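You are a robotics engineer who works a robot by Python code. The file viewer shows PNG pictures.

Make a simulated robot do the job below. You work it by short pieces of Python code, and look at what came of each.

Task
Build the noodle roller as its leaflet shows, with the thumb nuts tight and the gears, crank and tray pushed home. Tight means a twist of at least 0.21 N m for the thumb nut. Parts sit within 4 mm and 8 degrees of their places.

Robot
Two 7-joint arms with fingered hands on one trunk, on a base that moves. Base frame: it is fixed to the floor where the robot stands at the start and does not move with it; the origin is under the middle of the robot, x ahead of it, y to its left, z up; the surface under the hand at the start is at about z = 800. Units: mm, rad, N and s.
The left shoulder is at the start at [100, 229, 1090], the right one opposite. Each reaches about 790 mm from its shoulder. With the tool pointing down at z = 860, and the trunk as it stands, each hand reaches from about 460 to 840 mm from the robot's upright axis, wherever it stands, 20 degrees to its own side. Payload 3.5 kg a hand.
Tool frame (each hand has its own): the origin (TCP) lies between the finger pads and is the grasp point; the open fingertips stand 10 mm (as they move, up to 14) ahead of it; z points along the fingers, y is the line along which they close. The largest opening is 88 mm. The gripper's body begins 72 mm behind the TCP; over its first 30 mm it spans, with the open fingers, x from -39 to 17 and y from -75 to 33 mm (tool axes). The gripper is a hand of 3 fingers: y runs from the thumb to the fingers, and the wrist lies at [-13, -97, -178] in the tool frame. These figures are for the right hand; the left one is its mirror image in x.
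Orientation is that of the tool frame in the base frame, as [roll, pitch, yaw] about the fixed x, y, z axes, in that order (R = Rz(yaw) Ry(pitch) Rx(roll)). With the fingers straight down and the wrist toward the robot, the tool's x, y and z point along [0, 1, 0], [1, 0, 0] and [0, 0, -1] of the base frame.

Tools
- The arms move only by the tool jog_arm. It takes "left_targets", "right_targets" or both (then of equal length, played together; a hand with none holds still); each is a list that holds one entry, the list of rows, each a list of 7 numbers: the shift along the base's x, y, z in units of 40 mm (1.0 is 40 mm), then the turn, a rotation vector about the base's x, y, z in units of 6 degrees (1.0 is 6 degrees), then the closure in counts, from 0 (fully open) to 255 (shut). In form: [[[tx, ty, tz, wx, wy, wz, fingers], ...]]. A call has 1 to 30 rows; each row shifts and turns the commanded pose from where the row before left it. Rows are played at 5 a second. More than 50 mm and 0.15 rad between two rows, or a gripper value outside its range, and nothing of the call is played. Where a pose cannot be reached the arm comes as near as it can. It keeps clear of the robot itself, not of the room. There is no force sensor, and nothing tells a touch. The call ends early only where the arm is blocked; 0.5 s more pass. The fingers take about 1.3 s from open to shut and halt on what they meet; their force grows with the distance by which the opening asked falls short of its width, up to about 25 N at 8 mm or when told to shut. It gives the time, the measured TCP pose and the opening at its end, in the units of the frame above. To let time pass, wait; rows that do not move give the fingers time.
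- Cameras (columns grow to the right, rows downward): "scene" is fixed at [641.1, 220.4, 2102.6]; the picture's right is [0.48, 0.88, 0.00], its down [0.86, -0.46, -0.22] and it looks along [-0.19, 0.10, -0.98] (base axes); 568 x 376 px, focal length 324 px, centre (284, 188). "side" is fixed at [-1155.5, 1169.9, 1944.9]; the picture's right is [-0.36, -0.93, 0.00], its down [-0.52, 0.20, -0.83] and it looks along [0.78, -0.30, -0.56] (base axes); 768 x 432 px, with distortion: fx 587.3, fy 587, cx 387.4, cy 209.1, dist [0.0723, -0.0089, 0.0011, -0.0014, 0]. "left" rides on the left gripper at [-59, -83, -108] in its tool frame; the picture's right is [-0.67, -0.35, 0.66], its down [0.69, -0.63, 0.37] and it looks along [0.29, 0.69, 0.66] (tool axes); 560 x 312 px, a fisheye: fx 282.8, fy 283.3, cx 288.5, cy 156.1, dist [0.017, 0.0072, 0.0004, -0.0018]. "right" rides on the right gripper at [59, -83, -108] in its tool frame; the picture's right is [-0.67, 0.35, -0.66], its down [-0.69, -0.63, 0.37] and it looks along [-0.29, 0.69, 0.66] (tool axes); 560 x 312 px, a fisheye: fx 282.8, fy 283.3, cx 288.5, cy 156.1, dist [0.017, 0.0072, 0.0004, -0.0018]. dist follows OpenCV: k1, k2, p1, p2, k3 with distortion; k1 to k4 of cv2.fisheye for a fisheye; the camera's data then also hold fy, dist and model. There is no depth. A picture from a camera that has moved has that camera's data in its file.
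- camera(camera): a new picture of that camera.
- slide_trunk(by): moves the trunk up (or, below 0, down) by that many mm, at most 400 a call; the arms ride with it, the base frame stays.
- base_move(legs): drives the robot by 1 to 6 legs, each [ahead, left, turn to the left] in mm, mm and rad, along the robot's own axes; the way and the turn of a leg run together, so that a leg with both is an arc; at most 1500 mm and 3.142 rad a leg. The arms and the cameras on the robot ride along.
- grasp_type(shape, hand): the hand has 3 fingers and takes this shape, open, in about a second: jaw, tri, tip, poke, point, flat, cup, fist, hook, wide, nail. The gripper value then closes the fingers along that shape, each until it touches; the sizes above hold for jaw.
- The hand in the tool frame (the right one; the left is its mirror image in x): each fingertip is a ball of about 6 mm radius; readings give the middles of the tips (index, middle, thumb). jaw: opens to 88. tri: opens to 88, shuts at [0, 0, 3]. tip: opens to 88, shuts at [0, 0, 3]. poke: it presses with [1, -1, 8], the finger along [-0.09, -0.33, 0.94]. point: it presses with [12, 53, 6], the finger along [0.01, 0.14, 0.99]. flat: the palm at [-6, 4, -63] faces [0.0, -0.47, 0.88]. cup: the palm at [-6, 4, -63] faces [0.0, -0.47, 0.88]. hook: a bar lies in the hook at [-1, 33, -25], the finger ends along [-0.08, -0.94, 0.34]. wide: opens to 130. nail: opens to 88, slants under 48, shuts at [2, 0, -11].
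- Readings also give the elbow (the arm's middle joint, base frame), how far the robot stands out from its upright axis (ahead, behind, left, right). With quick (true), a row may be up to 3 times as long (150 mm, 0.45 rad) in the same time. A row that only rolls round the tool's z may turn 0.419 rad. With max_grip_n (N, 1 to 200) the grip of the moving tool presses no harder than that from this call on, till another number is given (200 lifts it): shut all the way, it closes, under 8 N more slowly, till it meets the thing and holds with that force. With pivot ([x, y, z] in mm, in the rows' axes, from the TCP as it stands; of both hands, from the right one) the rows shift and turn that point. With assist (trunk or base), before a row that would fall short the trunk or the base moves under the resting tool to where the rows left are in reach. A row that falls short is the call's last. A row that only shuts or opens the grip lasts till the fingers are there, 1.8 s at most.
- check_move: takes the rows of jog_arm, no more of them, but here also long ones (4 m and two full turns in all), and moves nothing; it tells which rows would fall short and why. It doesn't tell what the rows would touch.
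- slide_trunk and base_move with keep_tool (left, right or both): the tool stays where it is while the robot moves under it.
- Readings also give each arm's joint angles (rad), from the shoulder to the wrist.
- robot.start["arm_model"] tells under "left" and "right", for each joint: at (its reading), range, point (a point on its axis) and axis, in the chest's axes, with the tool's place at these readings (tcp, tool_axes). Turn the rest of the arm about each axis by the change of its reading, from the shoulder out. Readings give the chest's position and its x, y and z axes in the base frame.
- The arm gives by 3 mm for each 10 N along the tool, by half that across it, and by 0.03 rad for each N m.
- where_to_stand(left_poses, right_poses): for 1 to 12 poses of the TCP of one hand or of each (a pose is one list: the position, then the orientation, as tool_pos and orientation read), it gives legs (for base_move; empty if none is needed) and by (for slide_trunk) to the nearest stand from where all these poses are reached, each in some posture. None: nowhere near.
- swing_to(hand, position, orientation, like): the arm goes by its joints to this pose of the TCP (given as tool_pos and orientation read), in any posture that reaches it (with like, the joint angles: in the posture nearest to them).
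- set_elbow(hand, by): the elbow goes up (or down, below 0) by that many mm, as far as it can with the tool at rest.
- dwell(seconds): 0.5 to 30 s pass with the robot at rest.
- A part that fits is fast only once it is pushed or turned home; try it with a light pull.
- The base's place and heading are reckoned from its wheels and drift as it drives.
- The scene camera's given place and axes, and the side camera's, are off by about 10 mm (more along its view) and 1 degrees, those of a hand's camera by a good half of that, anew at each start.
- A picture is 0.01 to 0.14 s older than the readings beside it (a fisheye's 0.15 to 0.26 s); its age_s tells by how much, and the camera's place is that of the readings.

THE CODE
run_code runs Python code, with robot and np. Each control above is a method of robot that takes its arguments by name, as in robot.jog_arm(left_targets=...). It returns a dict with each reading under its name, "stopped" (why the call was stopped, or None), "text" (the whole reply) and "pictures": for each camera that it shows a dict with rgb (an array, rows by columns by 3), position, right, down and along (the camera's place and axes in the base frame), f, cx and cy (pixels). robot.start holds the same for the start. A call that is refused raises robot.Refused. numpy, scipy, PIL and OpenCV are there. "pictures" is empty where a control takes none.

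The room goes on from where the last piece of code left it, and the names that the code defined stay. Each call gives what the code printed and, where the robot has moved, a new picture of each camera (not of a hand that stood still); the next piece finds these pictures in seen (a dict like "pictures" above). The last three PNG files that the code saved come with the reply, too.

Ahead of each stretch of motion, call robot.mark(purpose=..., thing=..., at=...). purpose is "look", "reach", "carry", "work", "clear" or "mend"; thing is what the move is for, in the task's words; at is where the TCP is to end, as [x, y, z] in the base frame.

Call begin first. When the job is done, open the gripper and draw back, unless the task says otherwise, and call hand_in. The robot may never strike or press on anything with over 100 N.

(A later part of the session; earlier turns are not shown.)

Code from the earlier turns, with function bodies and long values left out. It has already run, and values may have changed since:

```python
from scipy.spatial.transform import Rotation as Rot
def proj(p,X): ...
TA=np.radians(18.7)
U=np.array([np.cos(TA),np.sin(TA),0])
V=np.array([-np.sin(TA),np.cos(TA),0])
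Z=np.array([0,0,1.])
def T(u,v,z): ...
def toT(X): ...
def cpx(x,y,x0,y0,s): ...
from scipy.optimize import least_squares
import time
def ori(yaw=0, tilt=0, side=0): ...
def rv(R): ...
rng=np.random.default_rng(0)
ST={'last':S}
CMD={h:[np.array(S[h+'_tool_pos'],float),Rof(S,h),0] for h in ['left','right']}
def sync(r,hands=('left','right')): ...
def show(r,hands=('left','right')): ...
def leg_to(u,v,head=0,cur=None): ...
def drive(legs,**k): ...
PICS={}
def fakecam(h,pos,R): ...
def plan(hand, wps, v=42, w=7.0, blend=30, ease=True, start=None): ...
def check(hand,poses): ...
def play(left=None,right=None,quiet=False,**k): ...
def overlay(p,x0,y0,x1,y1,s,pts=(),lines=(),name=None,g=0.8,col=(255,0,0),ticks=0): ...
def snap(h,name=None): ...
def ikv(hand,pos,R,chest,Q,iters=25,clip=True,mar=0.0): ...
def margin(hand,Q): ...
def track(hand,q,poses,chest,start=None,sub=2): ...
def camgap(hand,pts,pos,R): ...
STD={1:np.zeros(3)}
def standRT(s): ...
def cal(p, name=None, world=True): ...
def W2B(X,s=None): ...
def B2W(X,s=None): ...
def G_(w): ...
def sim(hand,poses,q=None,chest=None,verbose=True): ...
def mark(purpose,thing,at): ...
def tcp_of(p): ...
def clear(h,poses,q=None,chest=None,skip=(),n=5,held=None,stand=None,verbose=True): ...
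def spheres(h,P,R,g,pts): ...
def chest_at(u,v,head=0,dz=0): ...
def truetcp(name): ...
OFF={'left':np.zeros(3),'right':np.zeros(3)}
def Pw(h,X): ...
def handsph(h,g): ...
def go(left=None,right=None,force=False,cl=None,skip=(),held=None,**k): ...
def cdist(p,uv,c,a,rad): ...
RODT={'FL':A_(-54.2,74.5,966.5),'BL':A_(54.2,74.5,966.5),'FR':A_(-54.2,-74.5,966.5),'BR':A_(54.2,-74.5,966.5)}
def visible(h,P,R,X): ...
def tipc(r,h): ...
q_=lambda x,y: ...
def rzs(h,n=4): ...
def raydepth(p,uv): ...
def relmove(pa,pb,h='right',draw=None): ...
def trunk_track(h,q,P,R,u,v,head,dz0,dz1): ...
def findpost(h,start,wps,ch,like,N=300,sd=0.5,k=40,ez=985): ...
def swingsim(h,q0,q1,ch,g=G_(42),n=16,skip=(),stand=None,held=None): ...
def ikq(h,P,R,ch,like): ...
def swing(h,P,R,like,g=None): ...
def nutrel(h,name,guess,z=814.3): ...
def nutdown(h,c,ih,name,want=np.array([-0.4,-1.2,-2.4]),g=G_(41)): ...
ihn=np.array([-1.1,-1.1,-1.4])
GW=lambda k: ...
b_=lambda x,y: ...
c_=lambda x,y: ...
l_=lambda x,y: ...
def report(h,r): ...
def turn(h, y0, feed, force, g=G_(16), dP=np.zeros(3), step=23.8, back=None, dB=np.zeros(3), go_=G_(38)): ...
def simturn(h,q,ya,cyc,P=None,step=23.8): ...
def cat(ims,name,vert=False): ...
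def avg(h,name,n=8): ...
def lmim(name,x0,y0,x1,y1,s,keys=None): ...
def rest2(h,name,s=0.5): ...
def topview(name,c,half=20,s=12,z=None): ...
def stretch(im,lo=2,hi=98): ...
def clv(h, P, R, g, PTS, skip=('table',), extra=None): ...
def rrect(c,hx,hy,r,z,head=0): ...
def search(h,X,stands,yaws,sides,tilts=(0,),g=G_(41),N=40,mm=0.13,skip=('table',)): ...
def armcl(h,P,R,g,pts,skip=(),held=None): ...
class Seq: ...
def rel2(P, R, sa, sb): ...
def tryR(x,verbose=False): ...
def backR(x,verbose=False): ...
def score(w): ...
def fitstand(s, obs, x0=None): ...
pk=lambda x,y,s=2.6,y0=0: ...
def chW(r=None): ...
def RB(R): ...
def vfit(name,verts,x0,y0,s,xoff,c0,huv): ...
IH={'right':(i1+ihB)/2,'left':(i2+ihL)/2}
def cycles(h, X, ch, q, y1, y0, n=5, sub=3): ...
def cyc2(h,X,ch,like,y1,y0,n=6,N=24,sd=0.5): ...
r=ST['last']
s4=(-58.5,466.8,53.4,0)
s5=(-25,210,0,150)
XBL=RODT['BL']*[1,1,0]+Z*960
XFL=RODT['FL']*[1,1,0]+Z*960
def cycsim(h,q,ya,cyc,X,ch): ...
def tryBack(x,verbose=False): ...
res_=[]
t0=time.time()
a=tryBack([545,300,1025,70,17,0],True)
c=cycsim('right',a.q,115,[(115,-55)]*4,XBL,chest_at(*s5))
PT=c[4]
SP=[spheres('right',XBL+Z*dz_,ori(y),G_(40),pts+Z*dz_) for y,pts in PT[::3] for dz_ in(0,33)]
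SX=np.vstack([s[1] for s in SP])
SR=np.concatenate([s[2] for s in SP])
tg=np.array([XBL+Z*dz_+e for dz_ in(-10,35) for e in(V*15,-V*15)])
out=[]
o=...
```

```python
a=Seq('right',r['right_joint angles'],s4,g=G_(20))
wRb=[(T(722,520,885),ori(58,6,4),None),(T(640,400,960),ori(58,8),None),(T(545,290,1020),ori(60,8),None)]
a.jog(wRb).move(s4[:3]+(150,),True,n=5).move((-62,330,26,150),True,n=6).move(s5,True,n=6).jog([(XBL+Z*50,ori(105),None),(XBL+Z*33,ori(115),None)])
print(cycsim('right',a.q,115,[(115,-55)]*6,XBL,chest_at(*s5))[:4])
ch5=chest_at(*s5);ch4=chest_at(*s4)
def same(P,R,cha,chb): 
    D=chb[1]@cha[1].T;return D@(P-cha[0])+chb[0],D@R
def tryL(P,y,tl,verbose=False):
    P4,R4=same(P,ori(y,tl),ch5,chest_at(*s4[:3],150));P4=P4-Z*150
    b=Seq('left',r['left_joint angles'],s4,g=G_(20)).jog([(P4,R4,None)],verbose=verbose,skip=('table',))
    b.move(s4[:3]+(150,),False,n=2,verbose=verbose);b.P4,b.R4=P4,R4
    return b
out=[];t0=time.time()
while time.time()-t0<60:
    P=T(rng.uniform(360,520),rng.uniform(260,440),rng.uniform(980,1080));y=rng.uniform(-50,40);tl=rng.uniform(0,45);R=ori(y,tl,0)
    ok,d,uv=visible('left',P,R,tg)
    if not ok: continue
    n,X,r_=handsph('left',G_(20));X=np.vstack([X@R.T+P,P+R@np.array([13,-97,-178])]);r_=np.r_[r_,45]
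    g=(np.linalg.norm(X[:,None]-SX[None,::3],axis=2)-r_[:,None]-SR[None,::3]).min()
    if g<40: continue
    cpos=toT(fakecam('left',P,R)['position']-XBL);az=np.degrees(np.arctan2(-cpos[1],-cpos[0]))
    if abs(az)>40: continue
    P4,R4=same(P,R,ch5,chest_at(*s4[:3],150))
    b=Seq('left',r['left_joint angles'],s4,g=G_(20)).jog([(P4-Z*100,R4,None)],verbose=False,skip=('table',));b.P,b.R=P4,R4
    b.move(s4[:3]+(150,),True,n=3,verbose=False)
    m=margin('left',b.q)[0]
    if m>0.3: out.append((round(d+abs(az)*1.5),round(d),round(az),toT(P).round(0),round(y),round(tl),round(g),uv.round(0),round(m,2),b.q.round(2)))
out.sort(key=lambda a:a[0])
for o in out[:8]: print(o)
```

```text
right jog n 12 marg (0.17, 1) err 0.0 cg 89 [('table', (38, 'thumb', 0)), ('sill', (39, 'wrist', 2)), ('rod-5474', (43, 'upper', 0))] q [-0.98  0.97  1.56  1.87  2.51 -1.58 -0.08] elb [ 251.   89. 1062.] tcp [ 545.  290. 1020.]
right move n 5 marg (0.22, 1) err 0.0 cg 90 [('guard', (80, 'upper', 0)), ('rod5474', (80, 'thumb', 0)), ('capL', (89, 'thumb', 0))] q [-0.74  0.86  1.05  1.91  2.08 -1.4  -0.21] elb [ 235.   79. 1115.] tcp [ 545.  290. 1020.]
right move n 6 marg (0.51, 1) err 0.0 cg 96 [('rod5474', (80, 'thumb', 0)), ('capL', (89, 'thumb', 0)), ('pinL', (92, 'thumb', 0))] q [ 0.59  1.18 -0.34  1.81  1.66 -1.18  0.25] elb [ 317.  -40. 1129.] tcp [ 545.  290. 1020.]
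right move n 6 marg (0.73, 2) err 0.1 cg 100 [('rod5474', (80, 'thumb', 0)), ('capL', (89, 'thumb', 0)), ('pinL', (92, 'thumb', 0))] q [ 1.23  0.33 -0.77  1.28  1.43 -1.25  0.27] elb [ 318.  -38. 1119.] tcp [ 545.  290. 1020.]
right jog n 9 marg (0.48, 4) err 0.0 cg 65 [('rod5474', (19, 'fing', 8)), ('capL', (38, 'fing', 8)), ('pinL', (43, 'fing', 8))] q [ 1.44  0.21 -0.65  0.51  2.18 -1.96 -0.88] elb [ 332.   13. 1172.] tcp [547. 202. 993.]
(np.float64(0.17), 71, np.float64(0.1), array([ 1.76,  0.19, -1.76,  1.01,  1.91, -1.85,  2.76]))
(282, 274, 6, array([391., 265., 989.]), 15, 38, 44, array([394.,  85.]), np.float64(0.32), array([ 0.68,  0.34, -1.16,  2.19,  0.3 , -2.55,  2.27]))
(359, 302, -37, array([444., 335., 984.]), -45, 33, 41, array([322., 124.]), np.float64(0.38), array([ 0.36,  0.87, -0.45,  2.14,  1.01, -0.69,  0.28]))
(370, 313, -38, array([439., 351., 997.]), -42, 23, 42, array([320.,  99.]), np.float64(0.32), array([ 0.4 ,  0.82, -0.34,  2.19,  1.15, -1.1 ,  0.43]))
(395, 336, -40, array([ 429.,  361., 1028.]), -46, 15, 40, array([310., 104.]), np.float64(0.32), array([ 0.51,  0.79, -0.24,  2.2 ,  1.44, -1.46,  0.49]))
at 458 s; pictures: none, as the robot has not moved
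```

```python
PLp,RLp=T(447,338,1000),ori(-45,30)
P4,R4=same(PLp,RLp,ch5,chest_at(*s4[:3],150));print(toT(P4).round(0))
for mode in(0,1):
    b=Seq('left',r['left_joint angles'],s4,g=G_(20)).jog([(P4-Z*(150 if mode else 0),R4,None)],skip=('table',));b.P=P4
    b.move(s4[:3]+(150,),True,n=4).move((-62,330,26,150),False,n=5).move(s5,False,n=5)
    b.jog([(XFL+Z*55+V*20,ori(0),None),(XFL+Z*33,ori(20),None)])
    print(cycsim('left',b.q,20,[(20,-150)]*6,XFL,ch5)[:4])
```

```text
[ 120.  922. 1000.]
left jog n 8 marg (0.11, 4) err 0.0 cg 102 [('cradleL', (70, 'thumb', 0)), ('cradle', (86, 'thumb', 0)), ('leaflet', (109, 'fing', 0))] q [ 0.76  0.91 -0.06  2.41  1.5  -1.43  0.75] elb [-265.  943.  915.] tcp [ 120.  922. 1000.]
left move n 4 marg (0.14, 4) err 0.0 cg 102 [('table', (202, 'thumb', 0)), ('cradleL', (236, 'fing', 0)), ('cradle', (260, 'fing', 0))] q [ 0.32  0.61 -0.21  2.15  1.2  -1.1   0.16] elb [-295.  820.  980.] tcp [ 120.  922. 1000.]
left move n 5 marg (0.37, 4) err 0.0 cg 102 [('cradleR', (150, 'thumb', 3)), ('ring', (155, 'thumb', 4)), ('mill', (164, 'thumb', 4))] q [ 0.32  0.61 -0.21  2.15  1.2  -1.1   0.16] elb [-109.  752.  980.] tcp [ 306.  652. 1000.]
left move n 5 marg (0.37, 4) err 0.0 cg 102 [('ring', (107, 'fore', 4)), ('rod-5474', (120, 'fing', 4)), ('mill', (121, 'upper', 4))] q [ 0.32  0.61 -0.21  2.15  1.2  -1.1   0.16] elb [118. 610. 980.] tcp [ 447.  338. 1000.]
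left jog n 12 marg (0.12, 2) err 0.1 cg 101 [('rod-5474', (20, 'thumb', 11)), ('capL', (38, 'fing', 11)), ('pinL', (38, 'fing', 11))] q [ 0.69 -0.28 -0.45  1.77  0.5  -2.58  1.81] elb [183. 333. 988.] tcp [438. 200. 993.]
(np.float64(0.18), 52, np.float64(0.0), array([ 1.38,  0.34, -1.1 ,  1.02,  2.56, -2.01, -1.03]))
left jog n 7 marg (0.19, 4) err 0.0 cg 102 [('cradleL', (67, 'thumb', 0)), ('cradle', (80, 'thumb', 0)), ('leaflet', (106, 'fing', 0))] q [ 0.44  0.97 -0.36  2.32  1.   -0.83  0.48] elb [-331.  894.  887.] tcp [120. 922. 850.]
left move n 4 marg (0.14, 4) err 0.1 cg 102 [('table', (202, 'thumb', 0)), ('cradleL', (236, 'fing', 0)), ('cradle', (260, 'fing', 0))] q [ 0.43  0.91 -0.45  2.15  1.07 -0.79  0.35] elb [-330.  871. 1043.] tcp [ 120.  922. 1000.]
left move n 5 marg (0.36, 4) err 0.0 cg 102 [('cradleR', (150, 'thumb', 3)), ('ring', (155, 'thumb', 4)), ('mill', (164, 'thumb', 4))] q [ 0.43  0.91 -0.45  2.15  1.07 -0.79  0.35] elb [-117.  814. 1043.] tcp [ 306.  652. 1000.]
left move n 5 marg (0.36, 4) err 0.0 cg 102 [('rod-5474', (120, 'fing', 4)), ('capL', (122, 'fing', 4)), ('pinL', (125, 'fing', 4))] q [ 0.43  0.91 -0.45  2.15  1.07 -0.79  0.35] elb [ 137.  669. 1043.] tcp [ 447.  338. 1000.]
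left jog n 12 marg (0.05, 6) err 0.0 cg 102 [('rod-5474', (20, 'thumb', 11)), ('capL', (38, 'fing', 11)), ('pinL', (38, 'fing', 11))] q [ 0.79 -0.12 -0.56  1.78  0.93 -2.81  2.2 ] elb [216. 370. 997.] tcp [438. 200. 993.]
(np.float64(0.18), 62, np.float64(0.0), array([ 1.43,  0.36, -1.21,  1.02,  2.63, -1.92, -1.1 ]))
at 458 s; pictures: none, as the robot has not moved
```

```python
P4,R4=same(T(478,372,1000),ori(-40,25),ch5,chest_at(*s4[:3],150))
b=Seq('left',r['left_joint angles'],s4,g=G_(20)).jog([(P4,R4,None)],skip=('table',)).move(s4[:3]+(150,),True,n=4).move((-62,330,26,150),False,n=5).move(s5,False,n=5)
pR=plan('right',[(W2B(P),RB(R),None) for P,R,_ in wRb],v=30,w=5);pL=plan('left',[(W2B(P4),RB(R4),None)],v=22,w=4)
sim('right',pR);clear('right',pR);sim('left',pL);clear('left',pL);print(check('right',pR)[:25],check('left',pL)[:25],len(pR),len(pL))
mark('carry','thumb nut',pR[-1][0])
r=play(left=pL,right=pR)
for h in IH: print(h,r[h+'_fingertips'],tipc(r,h))
```

```text
left jog n 8 marg (0.23, 4) err 0.0 cg 102 [('cradleL', (74, 'thumb', 0)), ('cradle', (89, 'thumb', 0)), ('leaflet', (110, 'fing', 0))] q [ 0.8   0.95 -0.04  2.29  1.57 -1.52  0.76] elb [-266.  951.  931.] tcp [ 111.  967. 1000.]
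left move n 4 marg (0.25, 4) err 0.0 cg 102 [('table', (207, 'thumb', 0)), ('cradleL', (260, 'fing', 0)), ('cradle', (282, 'fing', 0))] q [ 0.4   0.63 -0.17  2.06  1.23 -1.21  0.23] elb [-285.  838.  991.] tcp [ 111.  967. 1000.]
left move n 5 marg (0.46, 4) err 0.0 cg 102 [('cradleR', (149, 'thumb', 4)), ('cradleL', (156, 'thumb', 2)), ('cradle', (179, 'thumb', 3))] q [ 0.4   0.63 -0.17  2.06  1.23 -1.21  0.23] elb [-92. 764. 991.] tcp [ 319.  696. 1000.]
left move n 5 marg (0.46, 4) err 0.0 cg 102 [('leaflet', (99, 'fing', 2)), ('gusR', (100, 'fing', 1)), ('ring', (114, 'upper', 4))] q [ 0.4   0.63 -0.17  2.06  1.23 -1.21  0.23] elb [138. 613. 991.] tcp [ 478.  372. 1000.]
right ok rows 16 min margin 0.17 j1 row 15 err 0.1 camgap 90 max dq 0.36 elbow zmin 1005 end elb [ 251.   86. 1065.] q [-0.98  0.96  1.55  1.89  2.5  -1.56 -0.08]
  clear: [('sill', (37, 'wrist', 3)), ('wall', (43, 'knuck', 0)), ('table', (44, 'thumb', 0)), ('rod-5474', (44, 'upper', 1)), ('leaflet', (45, 'cam', 2))]
left NOT OK rows 15 min margin 0.22 j4 row 14 err 0.1 camgap 102 max dq 0.11 elbow zmin 932 end elb [-269.  946.  934.] q [ 0.77  0.96 -0.03  2.29  1.56 -1.49  0.74]
  clear: [('table', (60, 'thumb', 0)), ('cradleL', (76, 'thumb', 0)), ('cradle', (91, 'thumb', 0)), ('leaflet', (100, 'fing', 0)), ('leaffoot', (105, 'fing', 0))]
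every row is in reach
rig every row is in reach
lef 16 15
t 462.4 stopped None base [-207.2, 425.1, 1.242] chest [-189.4, 468.6, 1070.6]
left T [115.4 967.6 997.2] err [-2.3  0.8 -2.8] rot err [-0.25  0.05  0.05] w 19.5 elb [-266.  954.  936.] q [ 0.77  0.97 -0.03  2.3   1.57 -1.49  0.74]
right T [ 542.6  281.1 1018.5] err [ 2.1 -1.7 -1.5] rot err [-0.28  0.1  -0.2 ] w 23.0 elb [ 251.   88. 1043.] q [-0.88  0.96  1.56  1.88  2.48 -1.68  0.01]
right [[5.5, 18.5, 2.3], [-9.1, 16.3, 3.4], [0.6, -18.5, 2.3]] (array([0.8, 0.3]), 18.8)
left [[-6.3, 15.2, 3.4], [8.6, 16.3, 2.4], [0.6, -21.0, 3.5]] (array([ 2.5, -1.9]), 19.2)
at 462 s; pictures: scene, right, left, side
```

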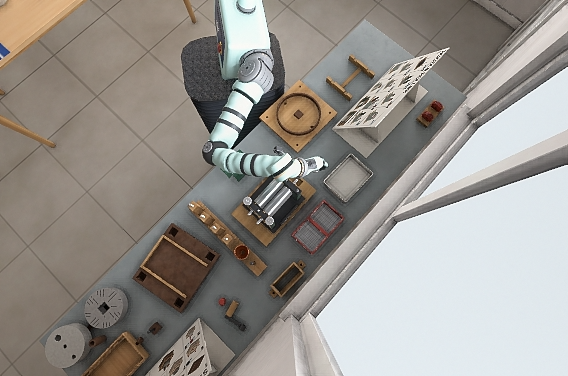

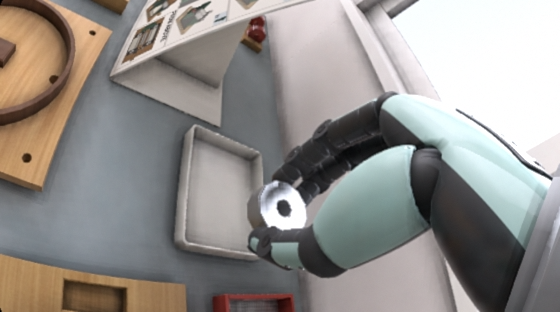

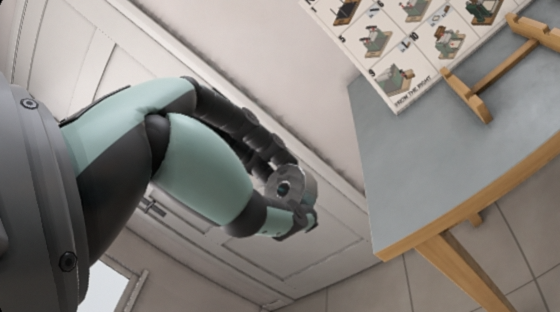

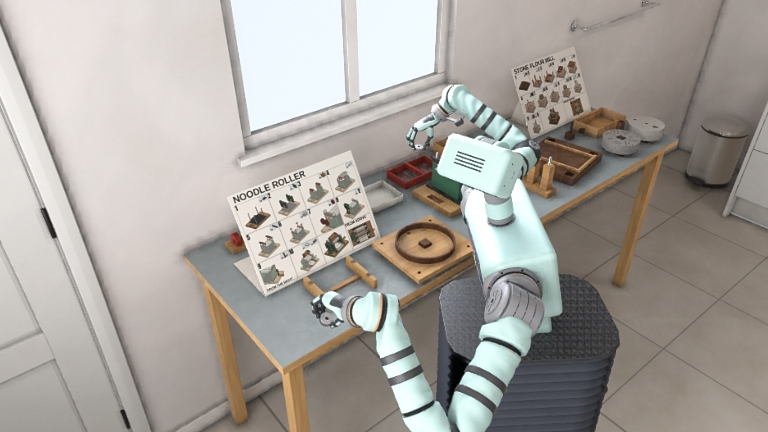

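```python
snap('right','s4R2');snap('left','s4L2')
r=robot.slide_trunk(by=150,keep_tool='both');ST['last']=r;show(r);print(r['stopped'],r['trunk travel left (down, up)']);sync(r)
def legsW(lst):
    cur=list(ST['last']['robot x, y, heading']);o=[];dy=np.degrees(STD[ST['stand']][2])
    for u_,v_,hd in lst:
        X=W2B(T(u_,v_,0));t_=toT(X);o.append(leg_to(t_[0],t_[1],hd-dy,cur=cur));cur=[X[0],X[1],TA+np.radians(hd-dy)]
    return o
a=Seq('right',r['right_joint angles'],s4[:3]+(150,)).move((-62,330,26,150),True,n=6).move(s5,True,n=6).jog([(XBL+Z*50,ori(105),None),(XBL+Z*33,ori(115),None)])
lg=legsW([(-62,330,26),s5[:3]]);print(lg)
if a.worst()[0]>0.2:
    r=drive(lg,keep_tool='right');STD[5]=STD[4].copy();ST['stand']=5
    rest2('right','s5R');snap('left','s5L')
    cat([lmim('s5R',0,0,560,312,2.6),lmim('s5L',0,0,560,312,2.6)],'a.png',True)
```

```text
t 465.3 stopped None base [-207.2, 425.1, 1.242] chest [-206.1, 418.4, 1228.2]
left T [115.7 965.6 997.1] err [-2.  -1.2 -2.9] rot err [-0.25  0.05  0.05] w 21.4 elb [-285.  834. 1000.] q [ 0.36  0.62 -0.18  2.01  1.24 -1.18  0.18]
right T [ 542.8  280.4 1018.2] err [ 2.3 -2.4 -1.8] rot err [-0.28  0.1  -0.31] w 22.8 elb [ 234.   90. 1084.] q [-0.62  0.8   1.04  1.91  2.02 -1.57 -0.13]
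None [-304.0, 151.0]
right move n 6 marg (0.54, 4) err 0.1 cg 92 [('rod5474', (65, 'thumb', 0)), ('capL', (71, 'thumb', 0)), ('pinL', (75, 'thumb', 0))] q [ 0.55  0.99 -0.19  1.78  1.61 -1.41  0.28] elb [ 313.  -14. 1084.] tcp [ 544.  291. 1003.]
right move n 6 marg (0.63, 2) err 0.1 cg 99 [('rod5474', (65, 'thumb', 0)), ('capL', (71, 'thumb', 0)), ('pinL', (75, 'thumb', 0))] q [ 1.18  0.23 -0.66  1.23  1.36 -1.38  0.24] elb [ 309.  -17. 1098.] tcp [ 544.  291. 1003.]
right jog n 9 marg (0.48, 4) err 0.0 cg 62 [('rod5474', (25, 'fing', 8)), ('capL', (40, 'fing', 8)), ('pinL', (43, 'fing', 8))] q [ 1.42  0.18 -0.52  0.51  2.08 -2.01 -0.85] elb [ 331.   17. 1167.] tcp [547. 202. 993.]
[[-91.00571594749135, -103.90831057410843, -0.47771885852213813], [9.135749613305519, -126.32871784614797, -0.45378560551852576]]
t 473.6 stopped None base [-95.9, 197.6, 0.333] chest [-101.8, 193.3, 1228.2]
left T [471.8 386.2 998.2] err [0. 0. 0.] rot err [0. 0. 0.] w 21.4 elb [118. 620. 999.] q [ 0.36  0.62 -0.18  2.02  1.24 -1.18  0.19]
right T [ 539.   294.  1019.1] err [0. 0. 0.] rot err [0. 0. 0.] w 22.1 elb [ 296.  -14. 1104.] q [ 1.12  0.22 -0.6   1.24  1.34 -1.37  0.2 ]
right settled [ 545.9  299.7 1018.9] err [ 2.6 -1.6 -0.2] [ 0.02 -0.13  0.03]
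at 474 s; pictures: scene, right, left, side, a.png
```

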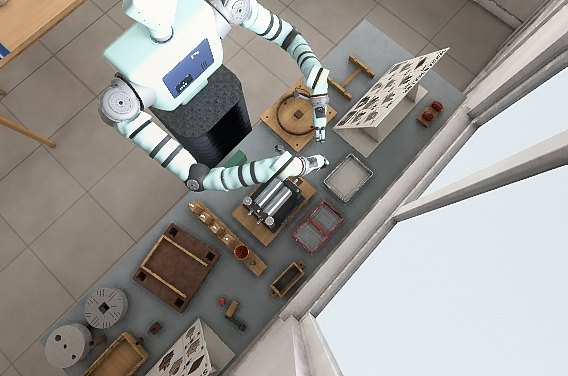

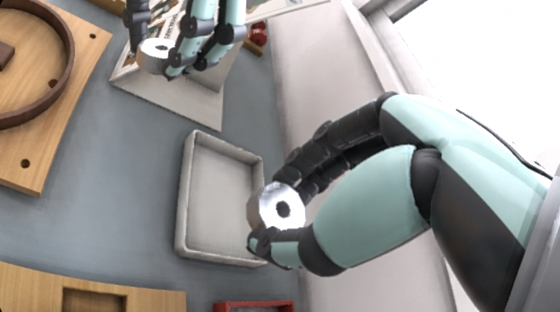

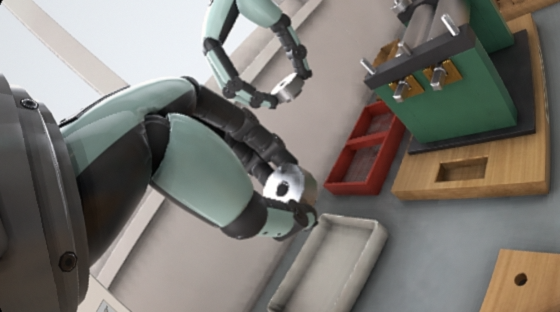

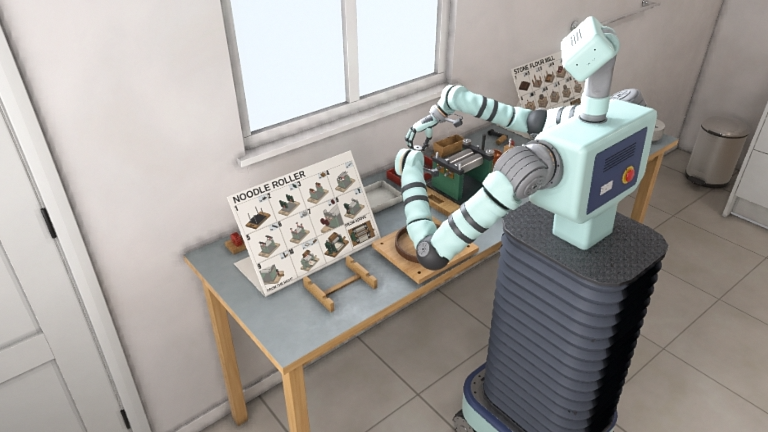

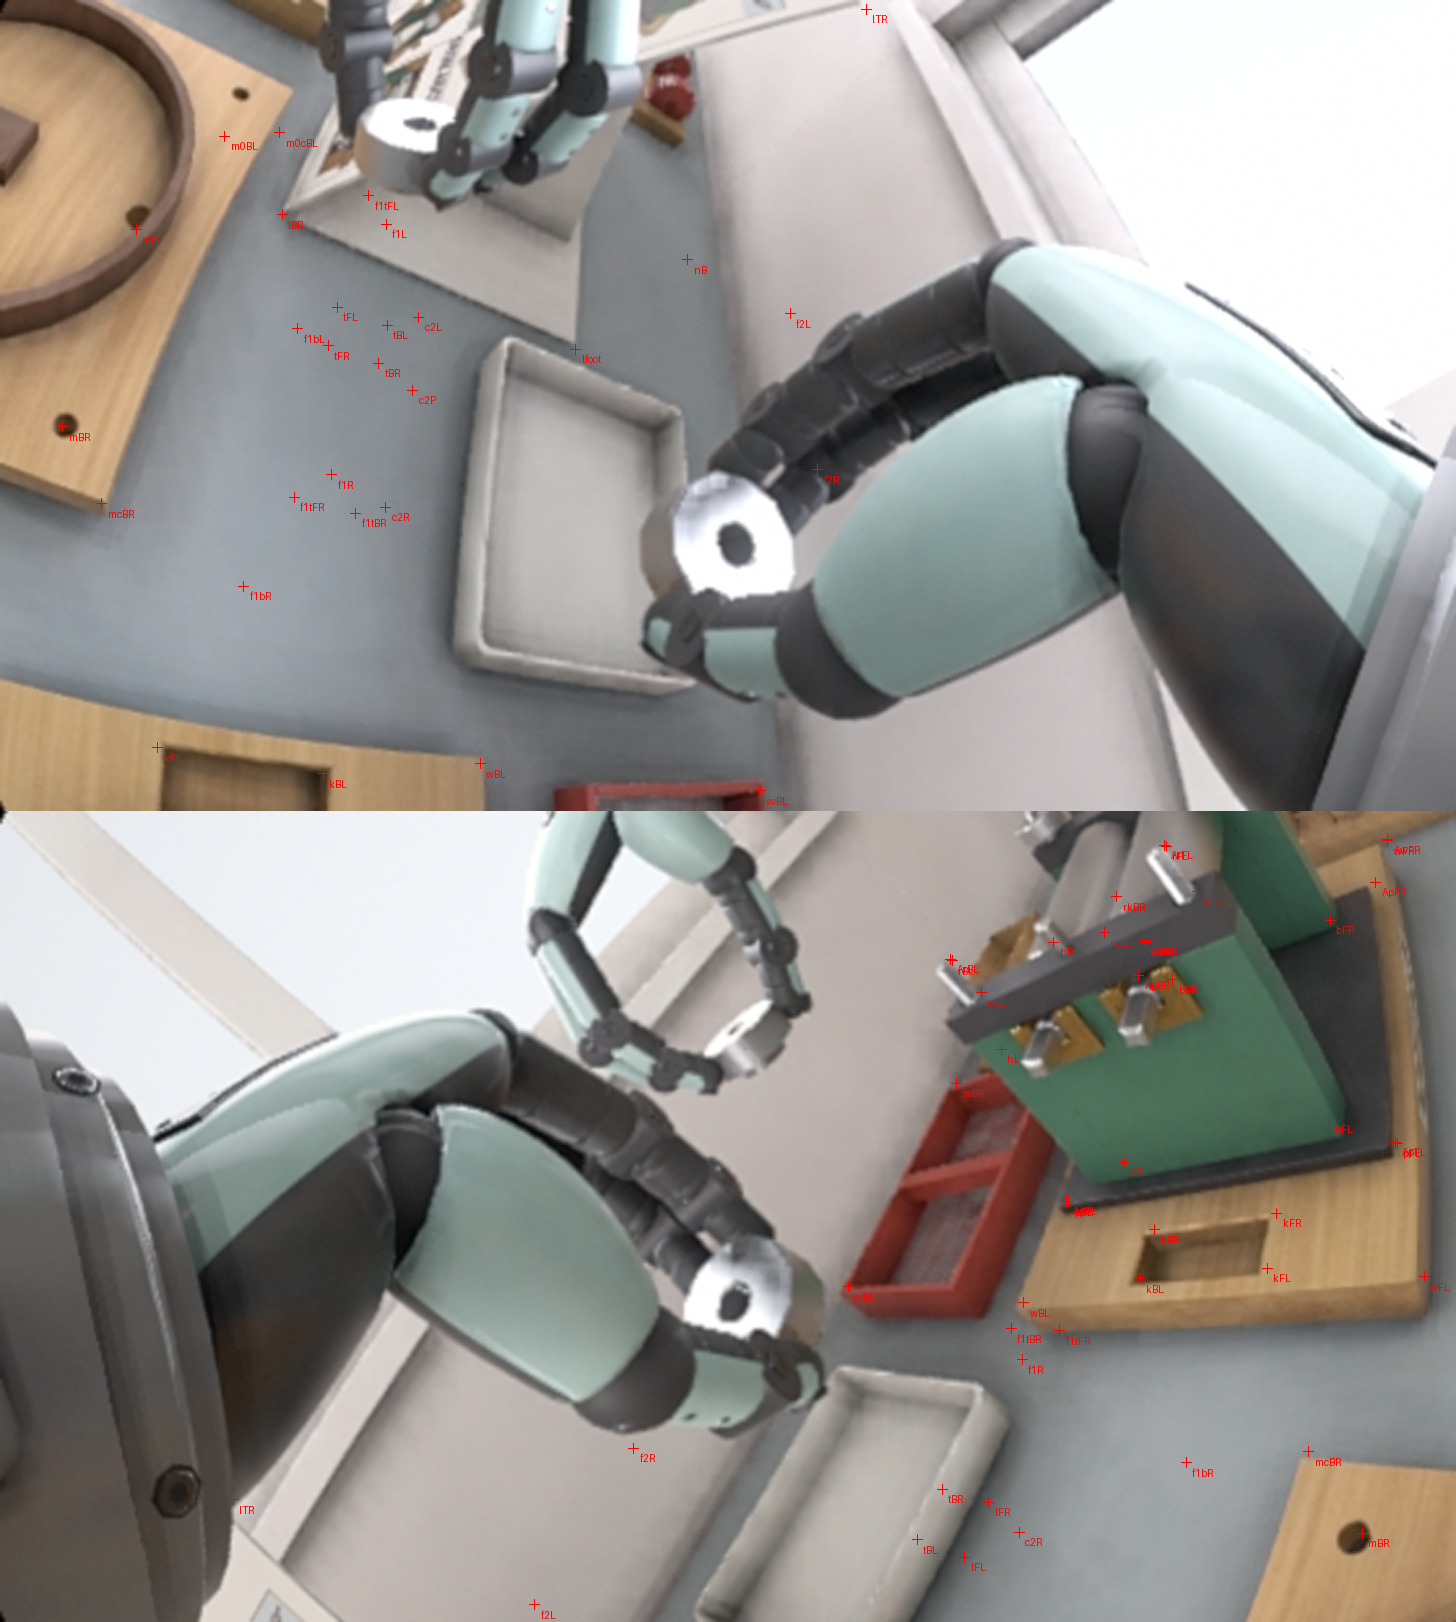

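```python
Lk=lambda x,y:pk(x,y,y0=811)
fitstand(5,{'s5R':{'mBR':pk(66,425),'mcBR':pk(104,503),'lBR':pk(282,211),'lfoot':pk(576,343),'wBL':pk(484,757),'svBL':pk(764,782)},
 's5L':{'ArBL':Lk(944,969),'ArFL':Lk(1157,853),'wBL':Lk(1016,1307),'wFL':Lk(1420,1283),'mBR':Lk(1353,1537),'mcBR':Lk(1301,1460),'kBL':Lk(1132,1284),'kFL':Lk(1259,1274),'kFR':Lk(1268,1220),'kBR':Lk(1146,1236)}})
avg('right','s5R',5);avg('left','s5L',5)
cat([stretch(overlay(cal('s5R'),240,170,320,250,9,ticks=10)),stretch(overlay(cal('s5L'),250,150,330,230,9,ticks=10))],'a.png')
cat([stretch(overlay(cal('s5R'),125,20,205,90,9,ticks=10)),stretch(overlay(cal('s5L'),250,55,330,125,9,ticks=10))],'b.png')
print(ihn,OFF)
```

```text
stand 5 [2.7 3.8 0. ] 0.31 [ 0.9 -0.3  1.5 -1.   0.6  0.3 -0.1  0.3  0.6 -0.6 -0.3 -0.5 -0.5 -0.9 -0.5 -0.3  0.4  0.7 -1.2 -0.7  0.9  0.4  0.4 -1.2  0.5  0.3  0.4 -0.1  0.6 -0.5  0.6 -0.2]
[-1.1 -1.1 -1.4] {'left': array([ 1.6919345 , -3.43909256,  0.8       ]), 'right': array([ 1.10751677, -0.15299215, -1.5       ])}
at 474 s; pictures: a.png, b.png
```

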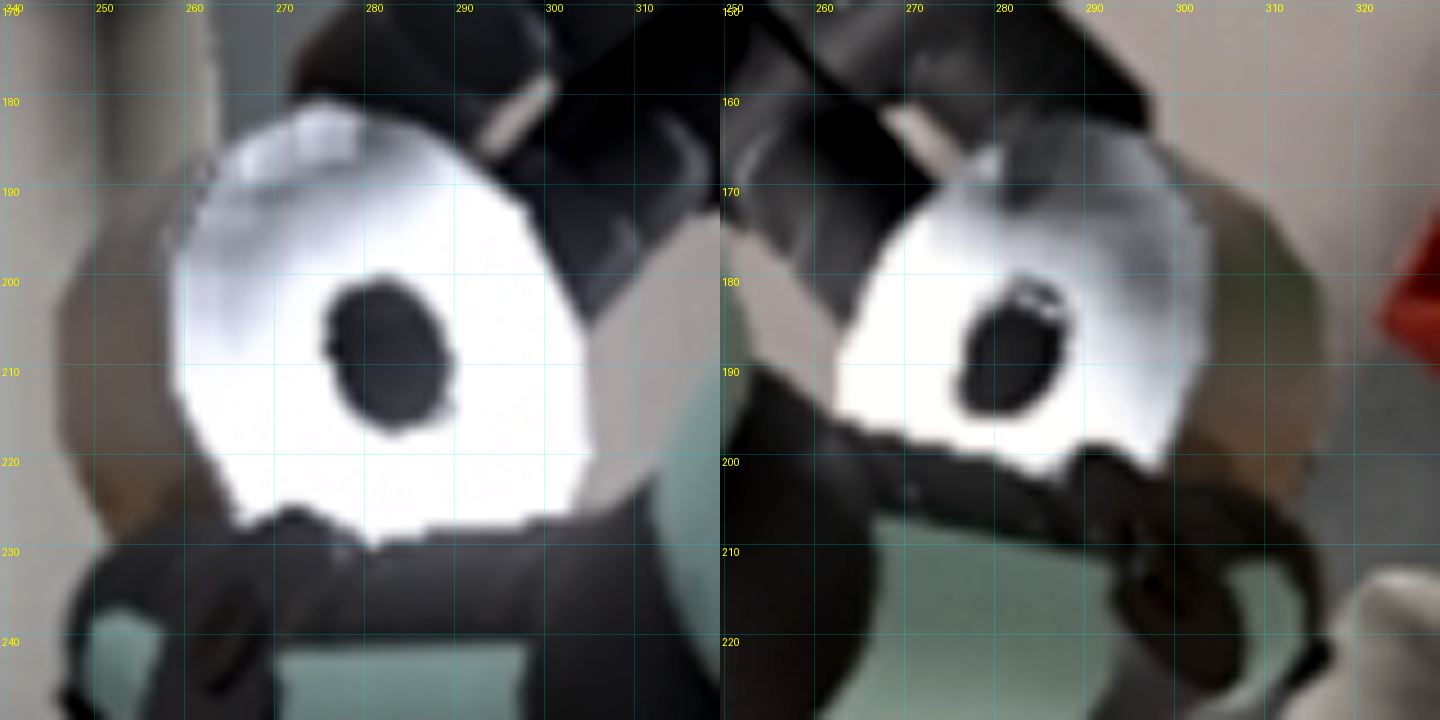

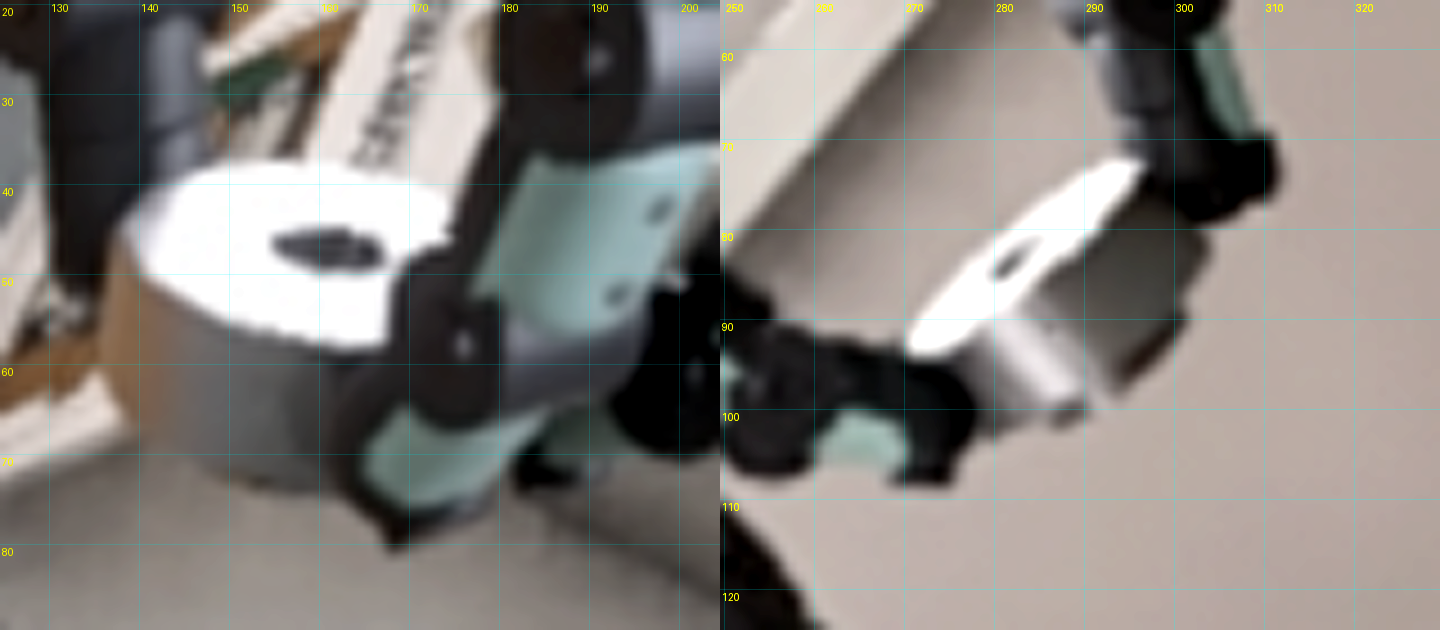

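```python
def nutin(name,verts,huv,x0=None,other=None,ohole=None,orim=None):
    p=cal(name);Pt,Rt=truetcp(name);uv=np.array(verts);best_=None;po=cal(other) if other else None
    def pose(x): return Pt+Rt@x[:3],Rt@Rot.from_rotvec(np.radians([x[4],x[5],0])).as_matrix()
    for ph in(0,10,20):
        def rs_(x):
            c,Rn=pose(x);Vx=[c+Rn@np.array([np.cos(a),np.sin(a),0])*15.03 for a in np.radians(x[3]+30*np.arange(12))]
            D=uv[:,None]-proj(p,Vx)[None];j=np.linalg.norm(D,axis=2).argmin(1)
            o=[D[np.arange(len(uv)),j].ravel(),(proj(p,c)[0]-huv)*1.5,x[4:6]/10,x[6:9]/4]
            if po is not None:
                o+=[proj(po,c+x[6:9])[0]-ohole]
                if orim is not None: o+=[cdist(po,np.array(orim),c+x[6:9],Rn[:,2],14.8)]
            return np.concatenate(o)
        o=least_squares(rs_,np.r_[0,-2,-2,ph,0,0,0,0,0.])
        if best_ is None or o.cost<best_.cost: best_=o
    x=best_.x;print(name,'in hand',x[:3].round(2),'ph %.0f'%x[3],'tilt',x[4:6].round(1),'other off',toT(x[6:9]).round(1),'rms',best_.fun.std().round(2))
    return x[:3],Rot.from_rotvec(np.radians([x[4],x[5],0])).as_matrix()
A1=lambda L:[cpx(x,y,240,170,9) for x,y in L];A2=lambda L:[cpx(x-720,y,250,150,9) for x,y in L]
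B1=lambda L:[cpx(x,y,125,20,9) for x,y in L];B2=lambda L:[cpx(x-720,y,250,55,9) for x,y in L]
NI={}
NI['right']=nutin('s5R',A1([(322,98),(420,125),(527,207),(587,335),(595,455),(172,390),(167,240),(228,145)]),np.array(A1([(388,355)])[0]),other='s5L',ohole=np.array(B2([(1018,260)])[0]),orim=B2([(909,348),(1141,165),(1040,290),(1100,232),(965,342),(965,272),(1050,200)]))
NI['left']=nutin('s5L',A2([(1145,128),(1207,230),(1207,355),(888,238),(835,365)]),np.array(A2([(1015,348)])[0]),other='s5R',ohole=np.array(B1([(328,250)])[0]),orim=B1([(145,272),(225,328),(350,345),(200,172),(310,160),(430,185),(125,222)]))
```

```text
s5R in hand [-0.38 -0.85 -1.14] ph 15 tilt [ 0.7 -3.9] other off [1.3 1.9 1. ] rms 0.36
s5L in hand [ 1.   -0.59 -1.99] ph 12 tilt [1.7 2. ] other off [-1.3 -1.3 -1.3] rms 0.56
at 474 s; pictures: none, as the robot has not moved
```

```python
NI['right']=(np.array([-0.38,-0.85,-1.2]),Rot.from_rotvec(np.radians([0.5,-4.2,0])).as_matrix())
def nutpose(h,X,y,f=1.0):
    it,iR=NI[h];Rt=ori(y)@Rot.from_rotvec(-f*rv(iR)).as_matrix();return Pw(h,X-Rt@it),RB(Rt)
OFF['right']=T(1.0,-0.5,-0.5);OFF['left']=T(0.5,-2,0.5)
top_=lambda rod,z:RODT[rod]*[1,1,0]+Z*z
P1,R1=nutpose('right',top_('BL',1008)+V*12,100);P2,R2=nutpose('right',top_('BL',992),110)
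pR=plan('right',[(P1,R1,None),(P2,R2,None)],v=22,w=6,blend=14);pL=plan('left',[(W2B(PLp),RB(RLp),None)],v=9,w=2)
mark('carry','thumb nut',P2)
r=go(left=pL,right=pR,cl=10)
rest2('right','bl1');snap('left','bl1L');avg('right','bl1',5);avg('left','bl1L',5)
def nv(name,rod,s=6,w=60,**k):
    p=cal(name);c=proj(p,top_(rod,966))[0];x0,y0=int(max(c[0]-w,0)),int(max(c[1]-w,0));print(name,'crop',x0,y0,s)
    return stretch(overlay(p,x0,y0,x0+2*w,y0+2*w,s,ticks=10,**k),0.5,99.5)
cat([nv('bl1','BL',7,56),nv('bl1L','BL',10,39)],'a.png')
cat([lmim('bl1',0,0,560,312,2.6),lmim('bl1L',0,0,560,312,2.6)],'b.png',True)
```

```text
left ok rows 8 min margin 0.43 j4 row 7 err 0.0 camgap 102 max dq 0.02 elbow zmin 981 end elb [111. 601. 981.] q [ 0.32  0.54 -0.24  2.08  1.2  -1.11  0.11]
  clear: [('ring', (108, 'fore', 7)), ('rod-5474', (124, 'fing', 7)), ('mill', (125, 'upper', 7)), ('capL', (125, 'fing', 7))]
right NOT OK rows 10 min margin 0.12 j4 row 8 err 5.4 camgap 64 max dq 0.35 elbow zmin 1105 end elb [ 320.   55. 1208.] q [ 1.5   0.1  -0.41  0.16  1.96 -1.97 -0.97]
  clear: [('rod5474', (15, 'thumb', 9)), ('capL', (36, 'fing', 9)), ('pinL', (44, 'fing', 9)), ('rollR', (48, 'thumb', 9))]
right hand would fall short: row 10 (row 10: the arm is stretched; short by 5.0 mm and 0.035 rad; the last pose is in reach with the trunk moved by -150.0 mm; with assist the robot looks for a place from which the rows are in reach)
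Traceback (most recent call last):
  File "code321", line 9, in <module>
    r=go(left=pL,right=pR,cl=10)
  File "code78", line 10, in go
    if not ok and not force: raise RuntimeError('path not ok')
                             ^^^^^^^^^^^^^^^^^^^^^^^^^^^^^^^^^
RuntimeError: path not ok
at 474 s; pictures: scene, side
```

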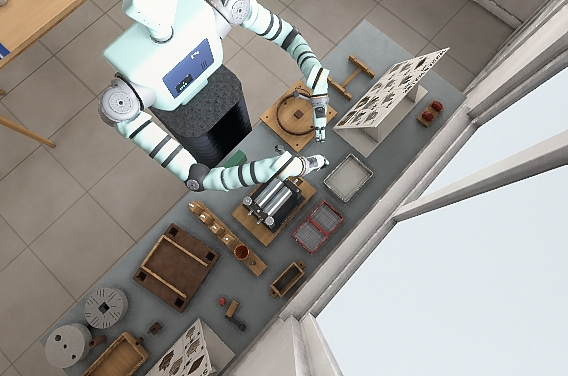

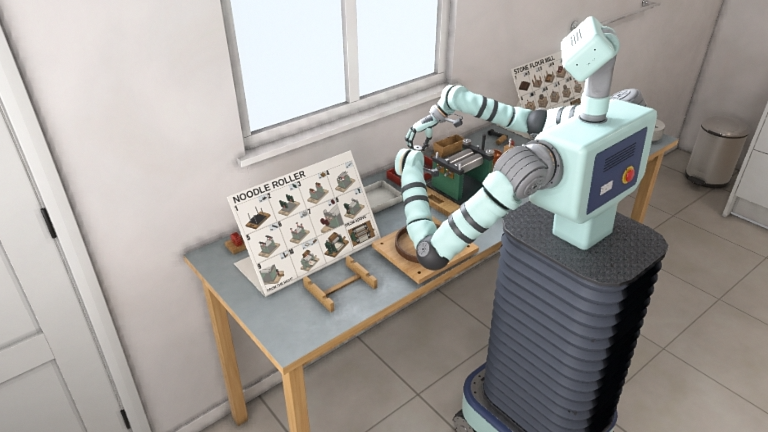

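```python
r=ST['last'];chw=chW();print(toT(chw[0]).round(1),toT(ch5[0]).round(1),np.degrees(rv(chw[1]@ch5[1].T)).round(2))
for du in(0,15,30):
    ch=(chw[0]+U*du,chw[1])
    for y1,y0 in((115,-55),(100,-50),(100,-40),(90,-40)):
        ps=plan('right',[(XBL+Z*50,ori(90),None),(XBL+Z*33,ori(95),None),(XBL,ori(95),None)],start=[B2W(CMD['right'][0]),standRT(5)[0]@CMD['right'][1],255]);q=track('right',r['right_joint angles'],ps,ch)[-1][0]
        print(du,'right',y1,y0,cycsim('right',q,95,[(95,y0)]+[(y1,y0)]*9,XBL-Z*2,ch)[:4])
    for y1,y0 in((20,-150),(15,-140)):
        ps=plan('left',[(XFL+Z*55+V*20,ori(-15),None),(XFL+Z*33,ori(0),None),(XFL,ori(0),None)],start=[B2W(CMD['left'][0]),standRT(5)[0]@CMD['left'][1],255]);q=track('left',r['left_joint angles'],ps,ch)[-1][0]
        print(du,'left',y1,y0,cycsim('left',q,0,[(0,y0)]+[(y1,y0)]*9,XFL-Z*2,ch)[:4])
```

```text
[ -32.1  216.4 1228.2] [ -19.9  210.4 1221.3] [ 0.71 -2.25  0.62]
0 right 115 -55 (np.float64(-1.08), 73, np.float64(10.4), array([ 1.79, -0.49, -0.86, -0.55,  0.99, -1.35,  1.88]))
0 right 100 -50 (np.float64(0.28), 73, np.float64(0.1), array([ 1.9 ,  0.12, -2.19,  1.01,  2.12, -1.42,  2.54]))
0 right 100 -40 (np.float64(0.34), 73, np.float64(0.1), array([ 1.91,  0.18, -2.17,  1.14,  1.96, -1.31,  2.45]))
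0 right 90 -40 (np.float64(0.35), 73, np.float64(0.1), array([ 1.82,  0.24, -1.99,  1.14,  1.83, -1.47,  2.5 ]))
0 left 20 -150 (np.float64(0.08), 60, np.float64(0.1), array([ 1.5 ,  0.28, -1.43,  0.85,  2.78, -1.84, -1.28]))
0 left 15 -140 (np.float64(0.14), 60, np.float64(0.1), array([ 1.48,  0.36, -1.44,  0.97,  2.72, -1.66, -1.19]))
15 right 115 -55 (np.float64(0.15), 70, np.float64(0.1), array([ 1.95,  0.09, -2.25,  1.04,  2.23, -1.43,  2.62]))
15 right 100 -50 (np.float64(0.23), 73, np.float64(0.1), array([ 1.89,  0.17, -2.11,  1.11,  2.05, -1.48,  2.63]))
15 right 100 -40 (np.float64(0.33), 73, np.float64(0.1), array([ 1.9 ,  0.23, -2.09,  1.23,  1.89, -1.38,  2.54]))
15 right 90 -40 (np.float64(0.33), 73, np.float64(0.1), array([ 1.81,  0.27, -1.94,  1.23,  1.8 , -1.53,  2.57]))
15 left 20 -150 (np.float64(0.09), 59, np.float64(0.1), array([ 1.5 ,  0.33, -1.47,  0.98,  2.77, -1.76, -1.27]))
15 left 15 -140 (np.float64(0.17), 59, np.float64(0.1), array([ 1.48,  0.4 , -1.44,  1.08,  2.69, -1.6 , -1.16]))
30 right 115 -55 (np.float64(0.05), 67, np.float64(0.1), array([ 1.91,  0.16, -2.12,  1.14,  2.11, -1.54,  2.74]))
30 right 100 -50 (np.float64(0.14), 74, np.float64(0.1), array([ 1.87,  0.21, -2.03,  1.2 ,  1.98, -1.56,  2.73]))
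30 right 100 -40 (np.float64(0.31), 74, np.float64(0.1), array([ 1.87,  0.27, -2.02,  1.31,  1.84, -1.46,  2.62]))
30 right 90 -40 (np.float64(0.31), 74, np.float64(0.1), array([ 1.79,  0.31, -1.89,  1.31,  1.77, -1.6 ,  2.65]))
30 left 20 -150 (np.float64(0.12), 59, np.float64(0.1), array([ 1.5 ,  0.38, -1.47,  1.09,  2.74, -1.69, -1.24]))
30 left 15 -140 (np.float64(0.19), 59, np.float64(0.1), array([ 1.48,  0.44, -1.47,  1.19,  2.67, -1.53, -1.15]))
at 474 s; pictures: none, as the robot has not moved
```

```python
P1,R1=nutpose('right',top_('BL',1006)+V*12,82);P2,R2=nutpose('right',top_('BL',992),90)
pR=plan('right',[(P1,R1,None),(P2,R2,None)],v=20,w=6,blend=14);pL=plan('left',[(W2B(PLp),RB(RLp),None)],v=9,w=2)
mark('carry','thumb nut',P2)
r=go(left=pL,right=pR,cl=10)
rest2('right','bl1');snap('left','bl1L');avg('right','bl1',5);avg('left','bl1L',5)
def nv(name,rod,s=6,w=60,**k):
    p=cal(name);c=proj(p,top_(rod,966))[0];x0,y0=int(max(c[0]-w,0)),int(max(c[1]-w,0));print(name,'crop',x0,y0,s)
    return stretch(overlay(p,x0,y0,x0+2*w,y0+2*w,s,ticks=10,**k),0.5,99.5)
cat([nv('bl1','BL',7,56),nv('bl1L','BL',10,39)],'a.png')
cat([lmim('bl1',0,0,560,312,2.6),lmim('bl1L',0,0,560,312,2.6)],'b.png',True)
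```

```text
left ok rows 8 min margin 0.43 j4 row 7 err 0.0 camgap 102 max dq 0.02 elbow zmin 981 end elb [111. 601. 981.] q [ 0.32  0.54 -0.24  2.08  1.2  -1.11  0.11]
  clear: [('ring', (108, 'fore', 7)), ('rod-5474', (124, 'fing', 7)), ('mill', (125, 'upper', 7)), ('capL', (125, 'fing', 7))]
right ok rows 7 min margin 0.63 j2 row 0 err 0.0 camgap 71 max dq 0.12 elbow zmin 1105 end elb [ 311.  -15. 1136.] q [ 1.22  0.26 -0.5   0.81  1.89 -1.78 -0.46]
  clear: [('rod5474', (15, 'fing', 6)), ('capL', (36, 'fing', 6)), ('pinL', (46, 'fing', 6)), ('rollR', (48, 'thumb', 6))]
t 476.9 stopped None base [-95.9, 197.7, 0.333] chest [-102.1, 192.5, 1228.0]
left T [445.6 330.4 999.1] err [ 0.4 -4.  -0.9] rot err [0.08 0.16 0.09] w 22.0 elb [110. 600. 980.] q [ 0.32  0.55 -0.25  2.09  1.18 -1.1   0.13]
right T [544.8 195.9 989.9] err [ 2.1 -3.1 -1.4] rot err [ 0.16 -0.08 -0.05] w 23.1 elb [ 307.  -24. 1135.] q [ 1.21  0.27 -0.5   0.83  1.9  -1.78 -0.45]
right settled [546.6 199.4 990.6] err [ 1.5 -3.8 -0.8] [ 0.23  0.07 -0.07]
bl1 crop 201 161 7
bl1L crop 287 83 10
at 477 s; pictures: scene, right, left, side, a.png, b.png
```

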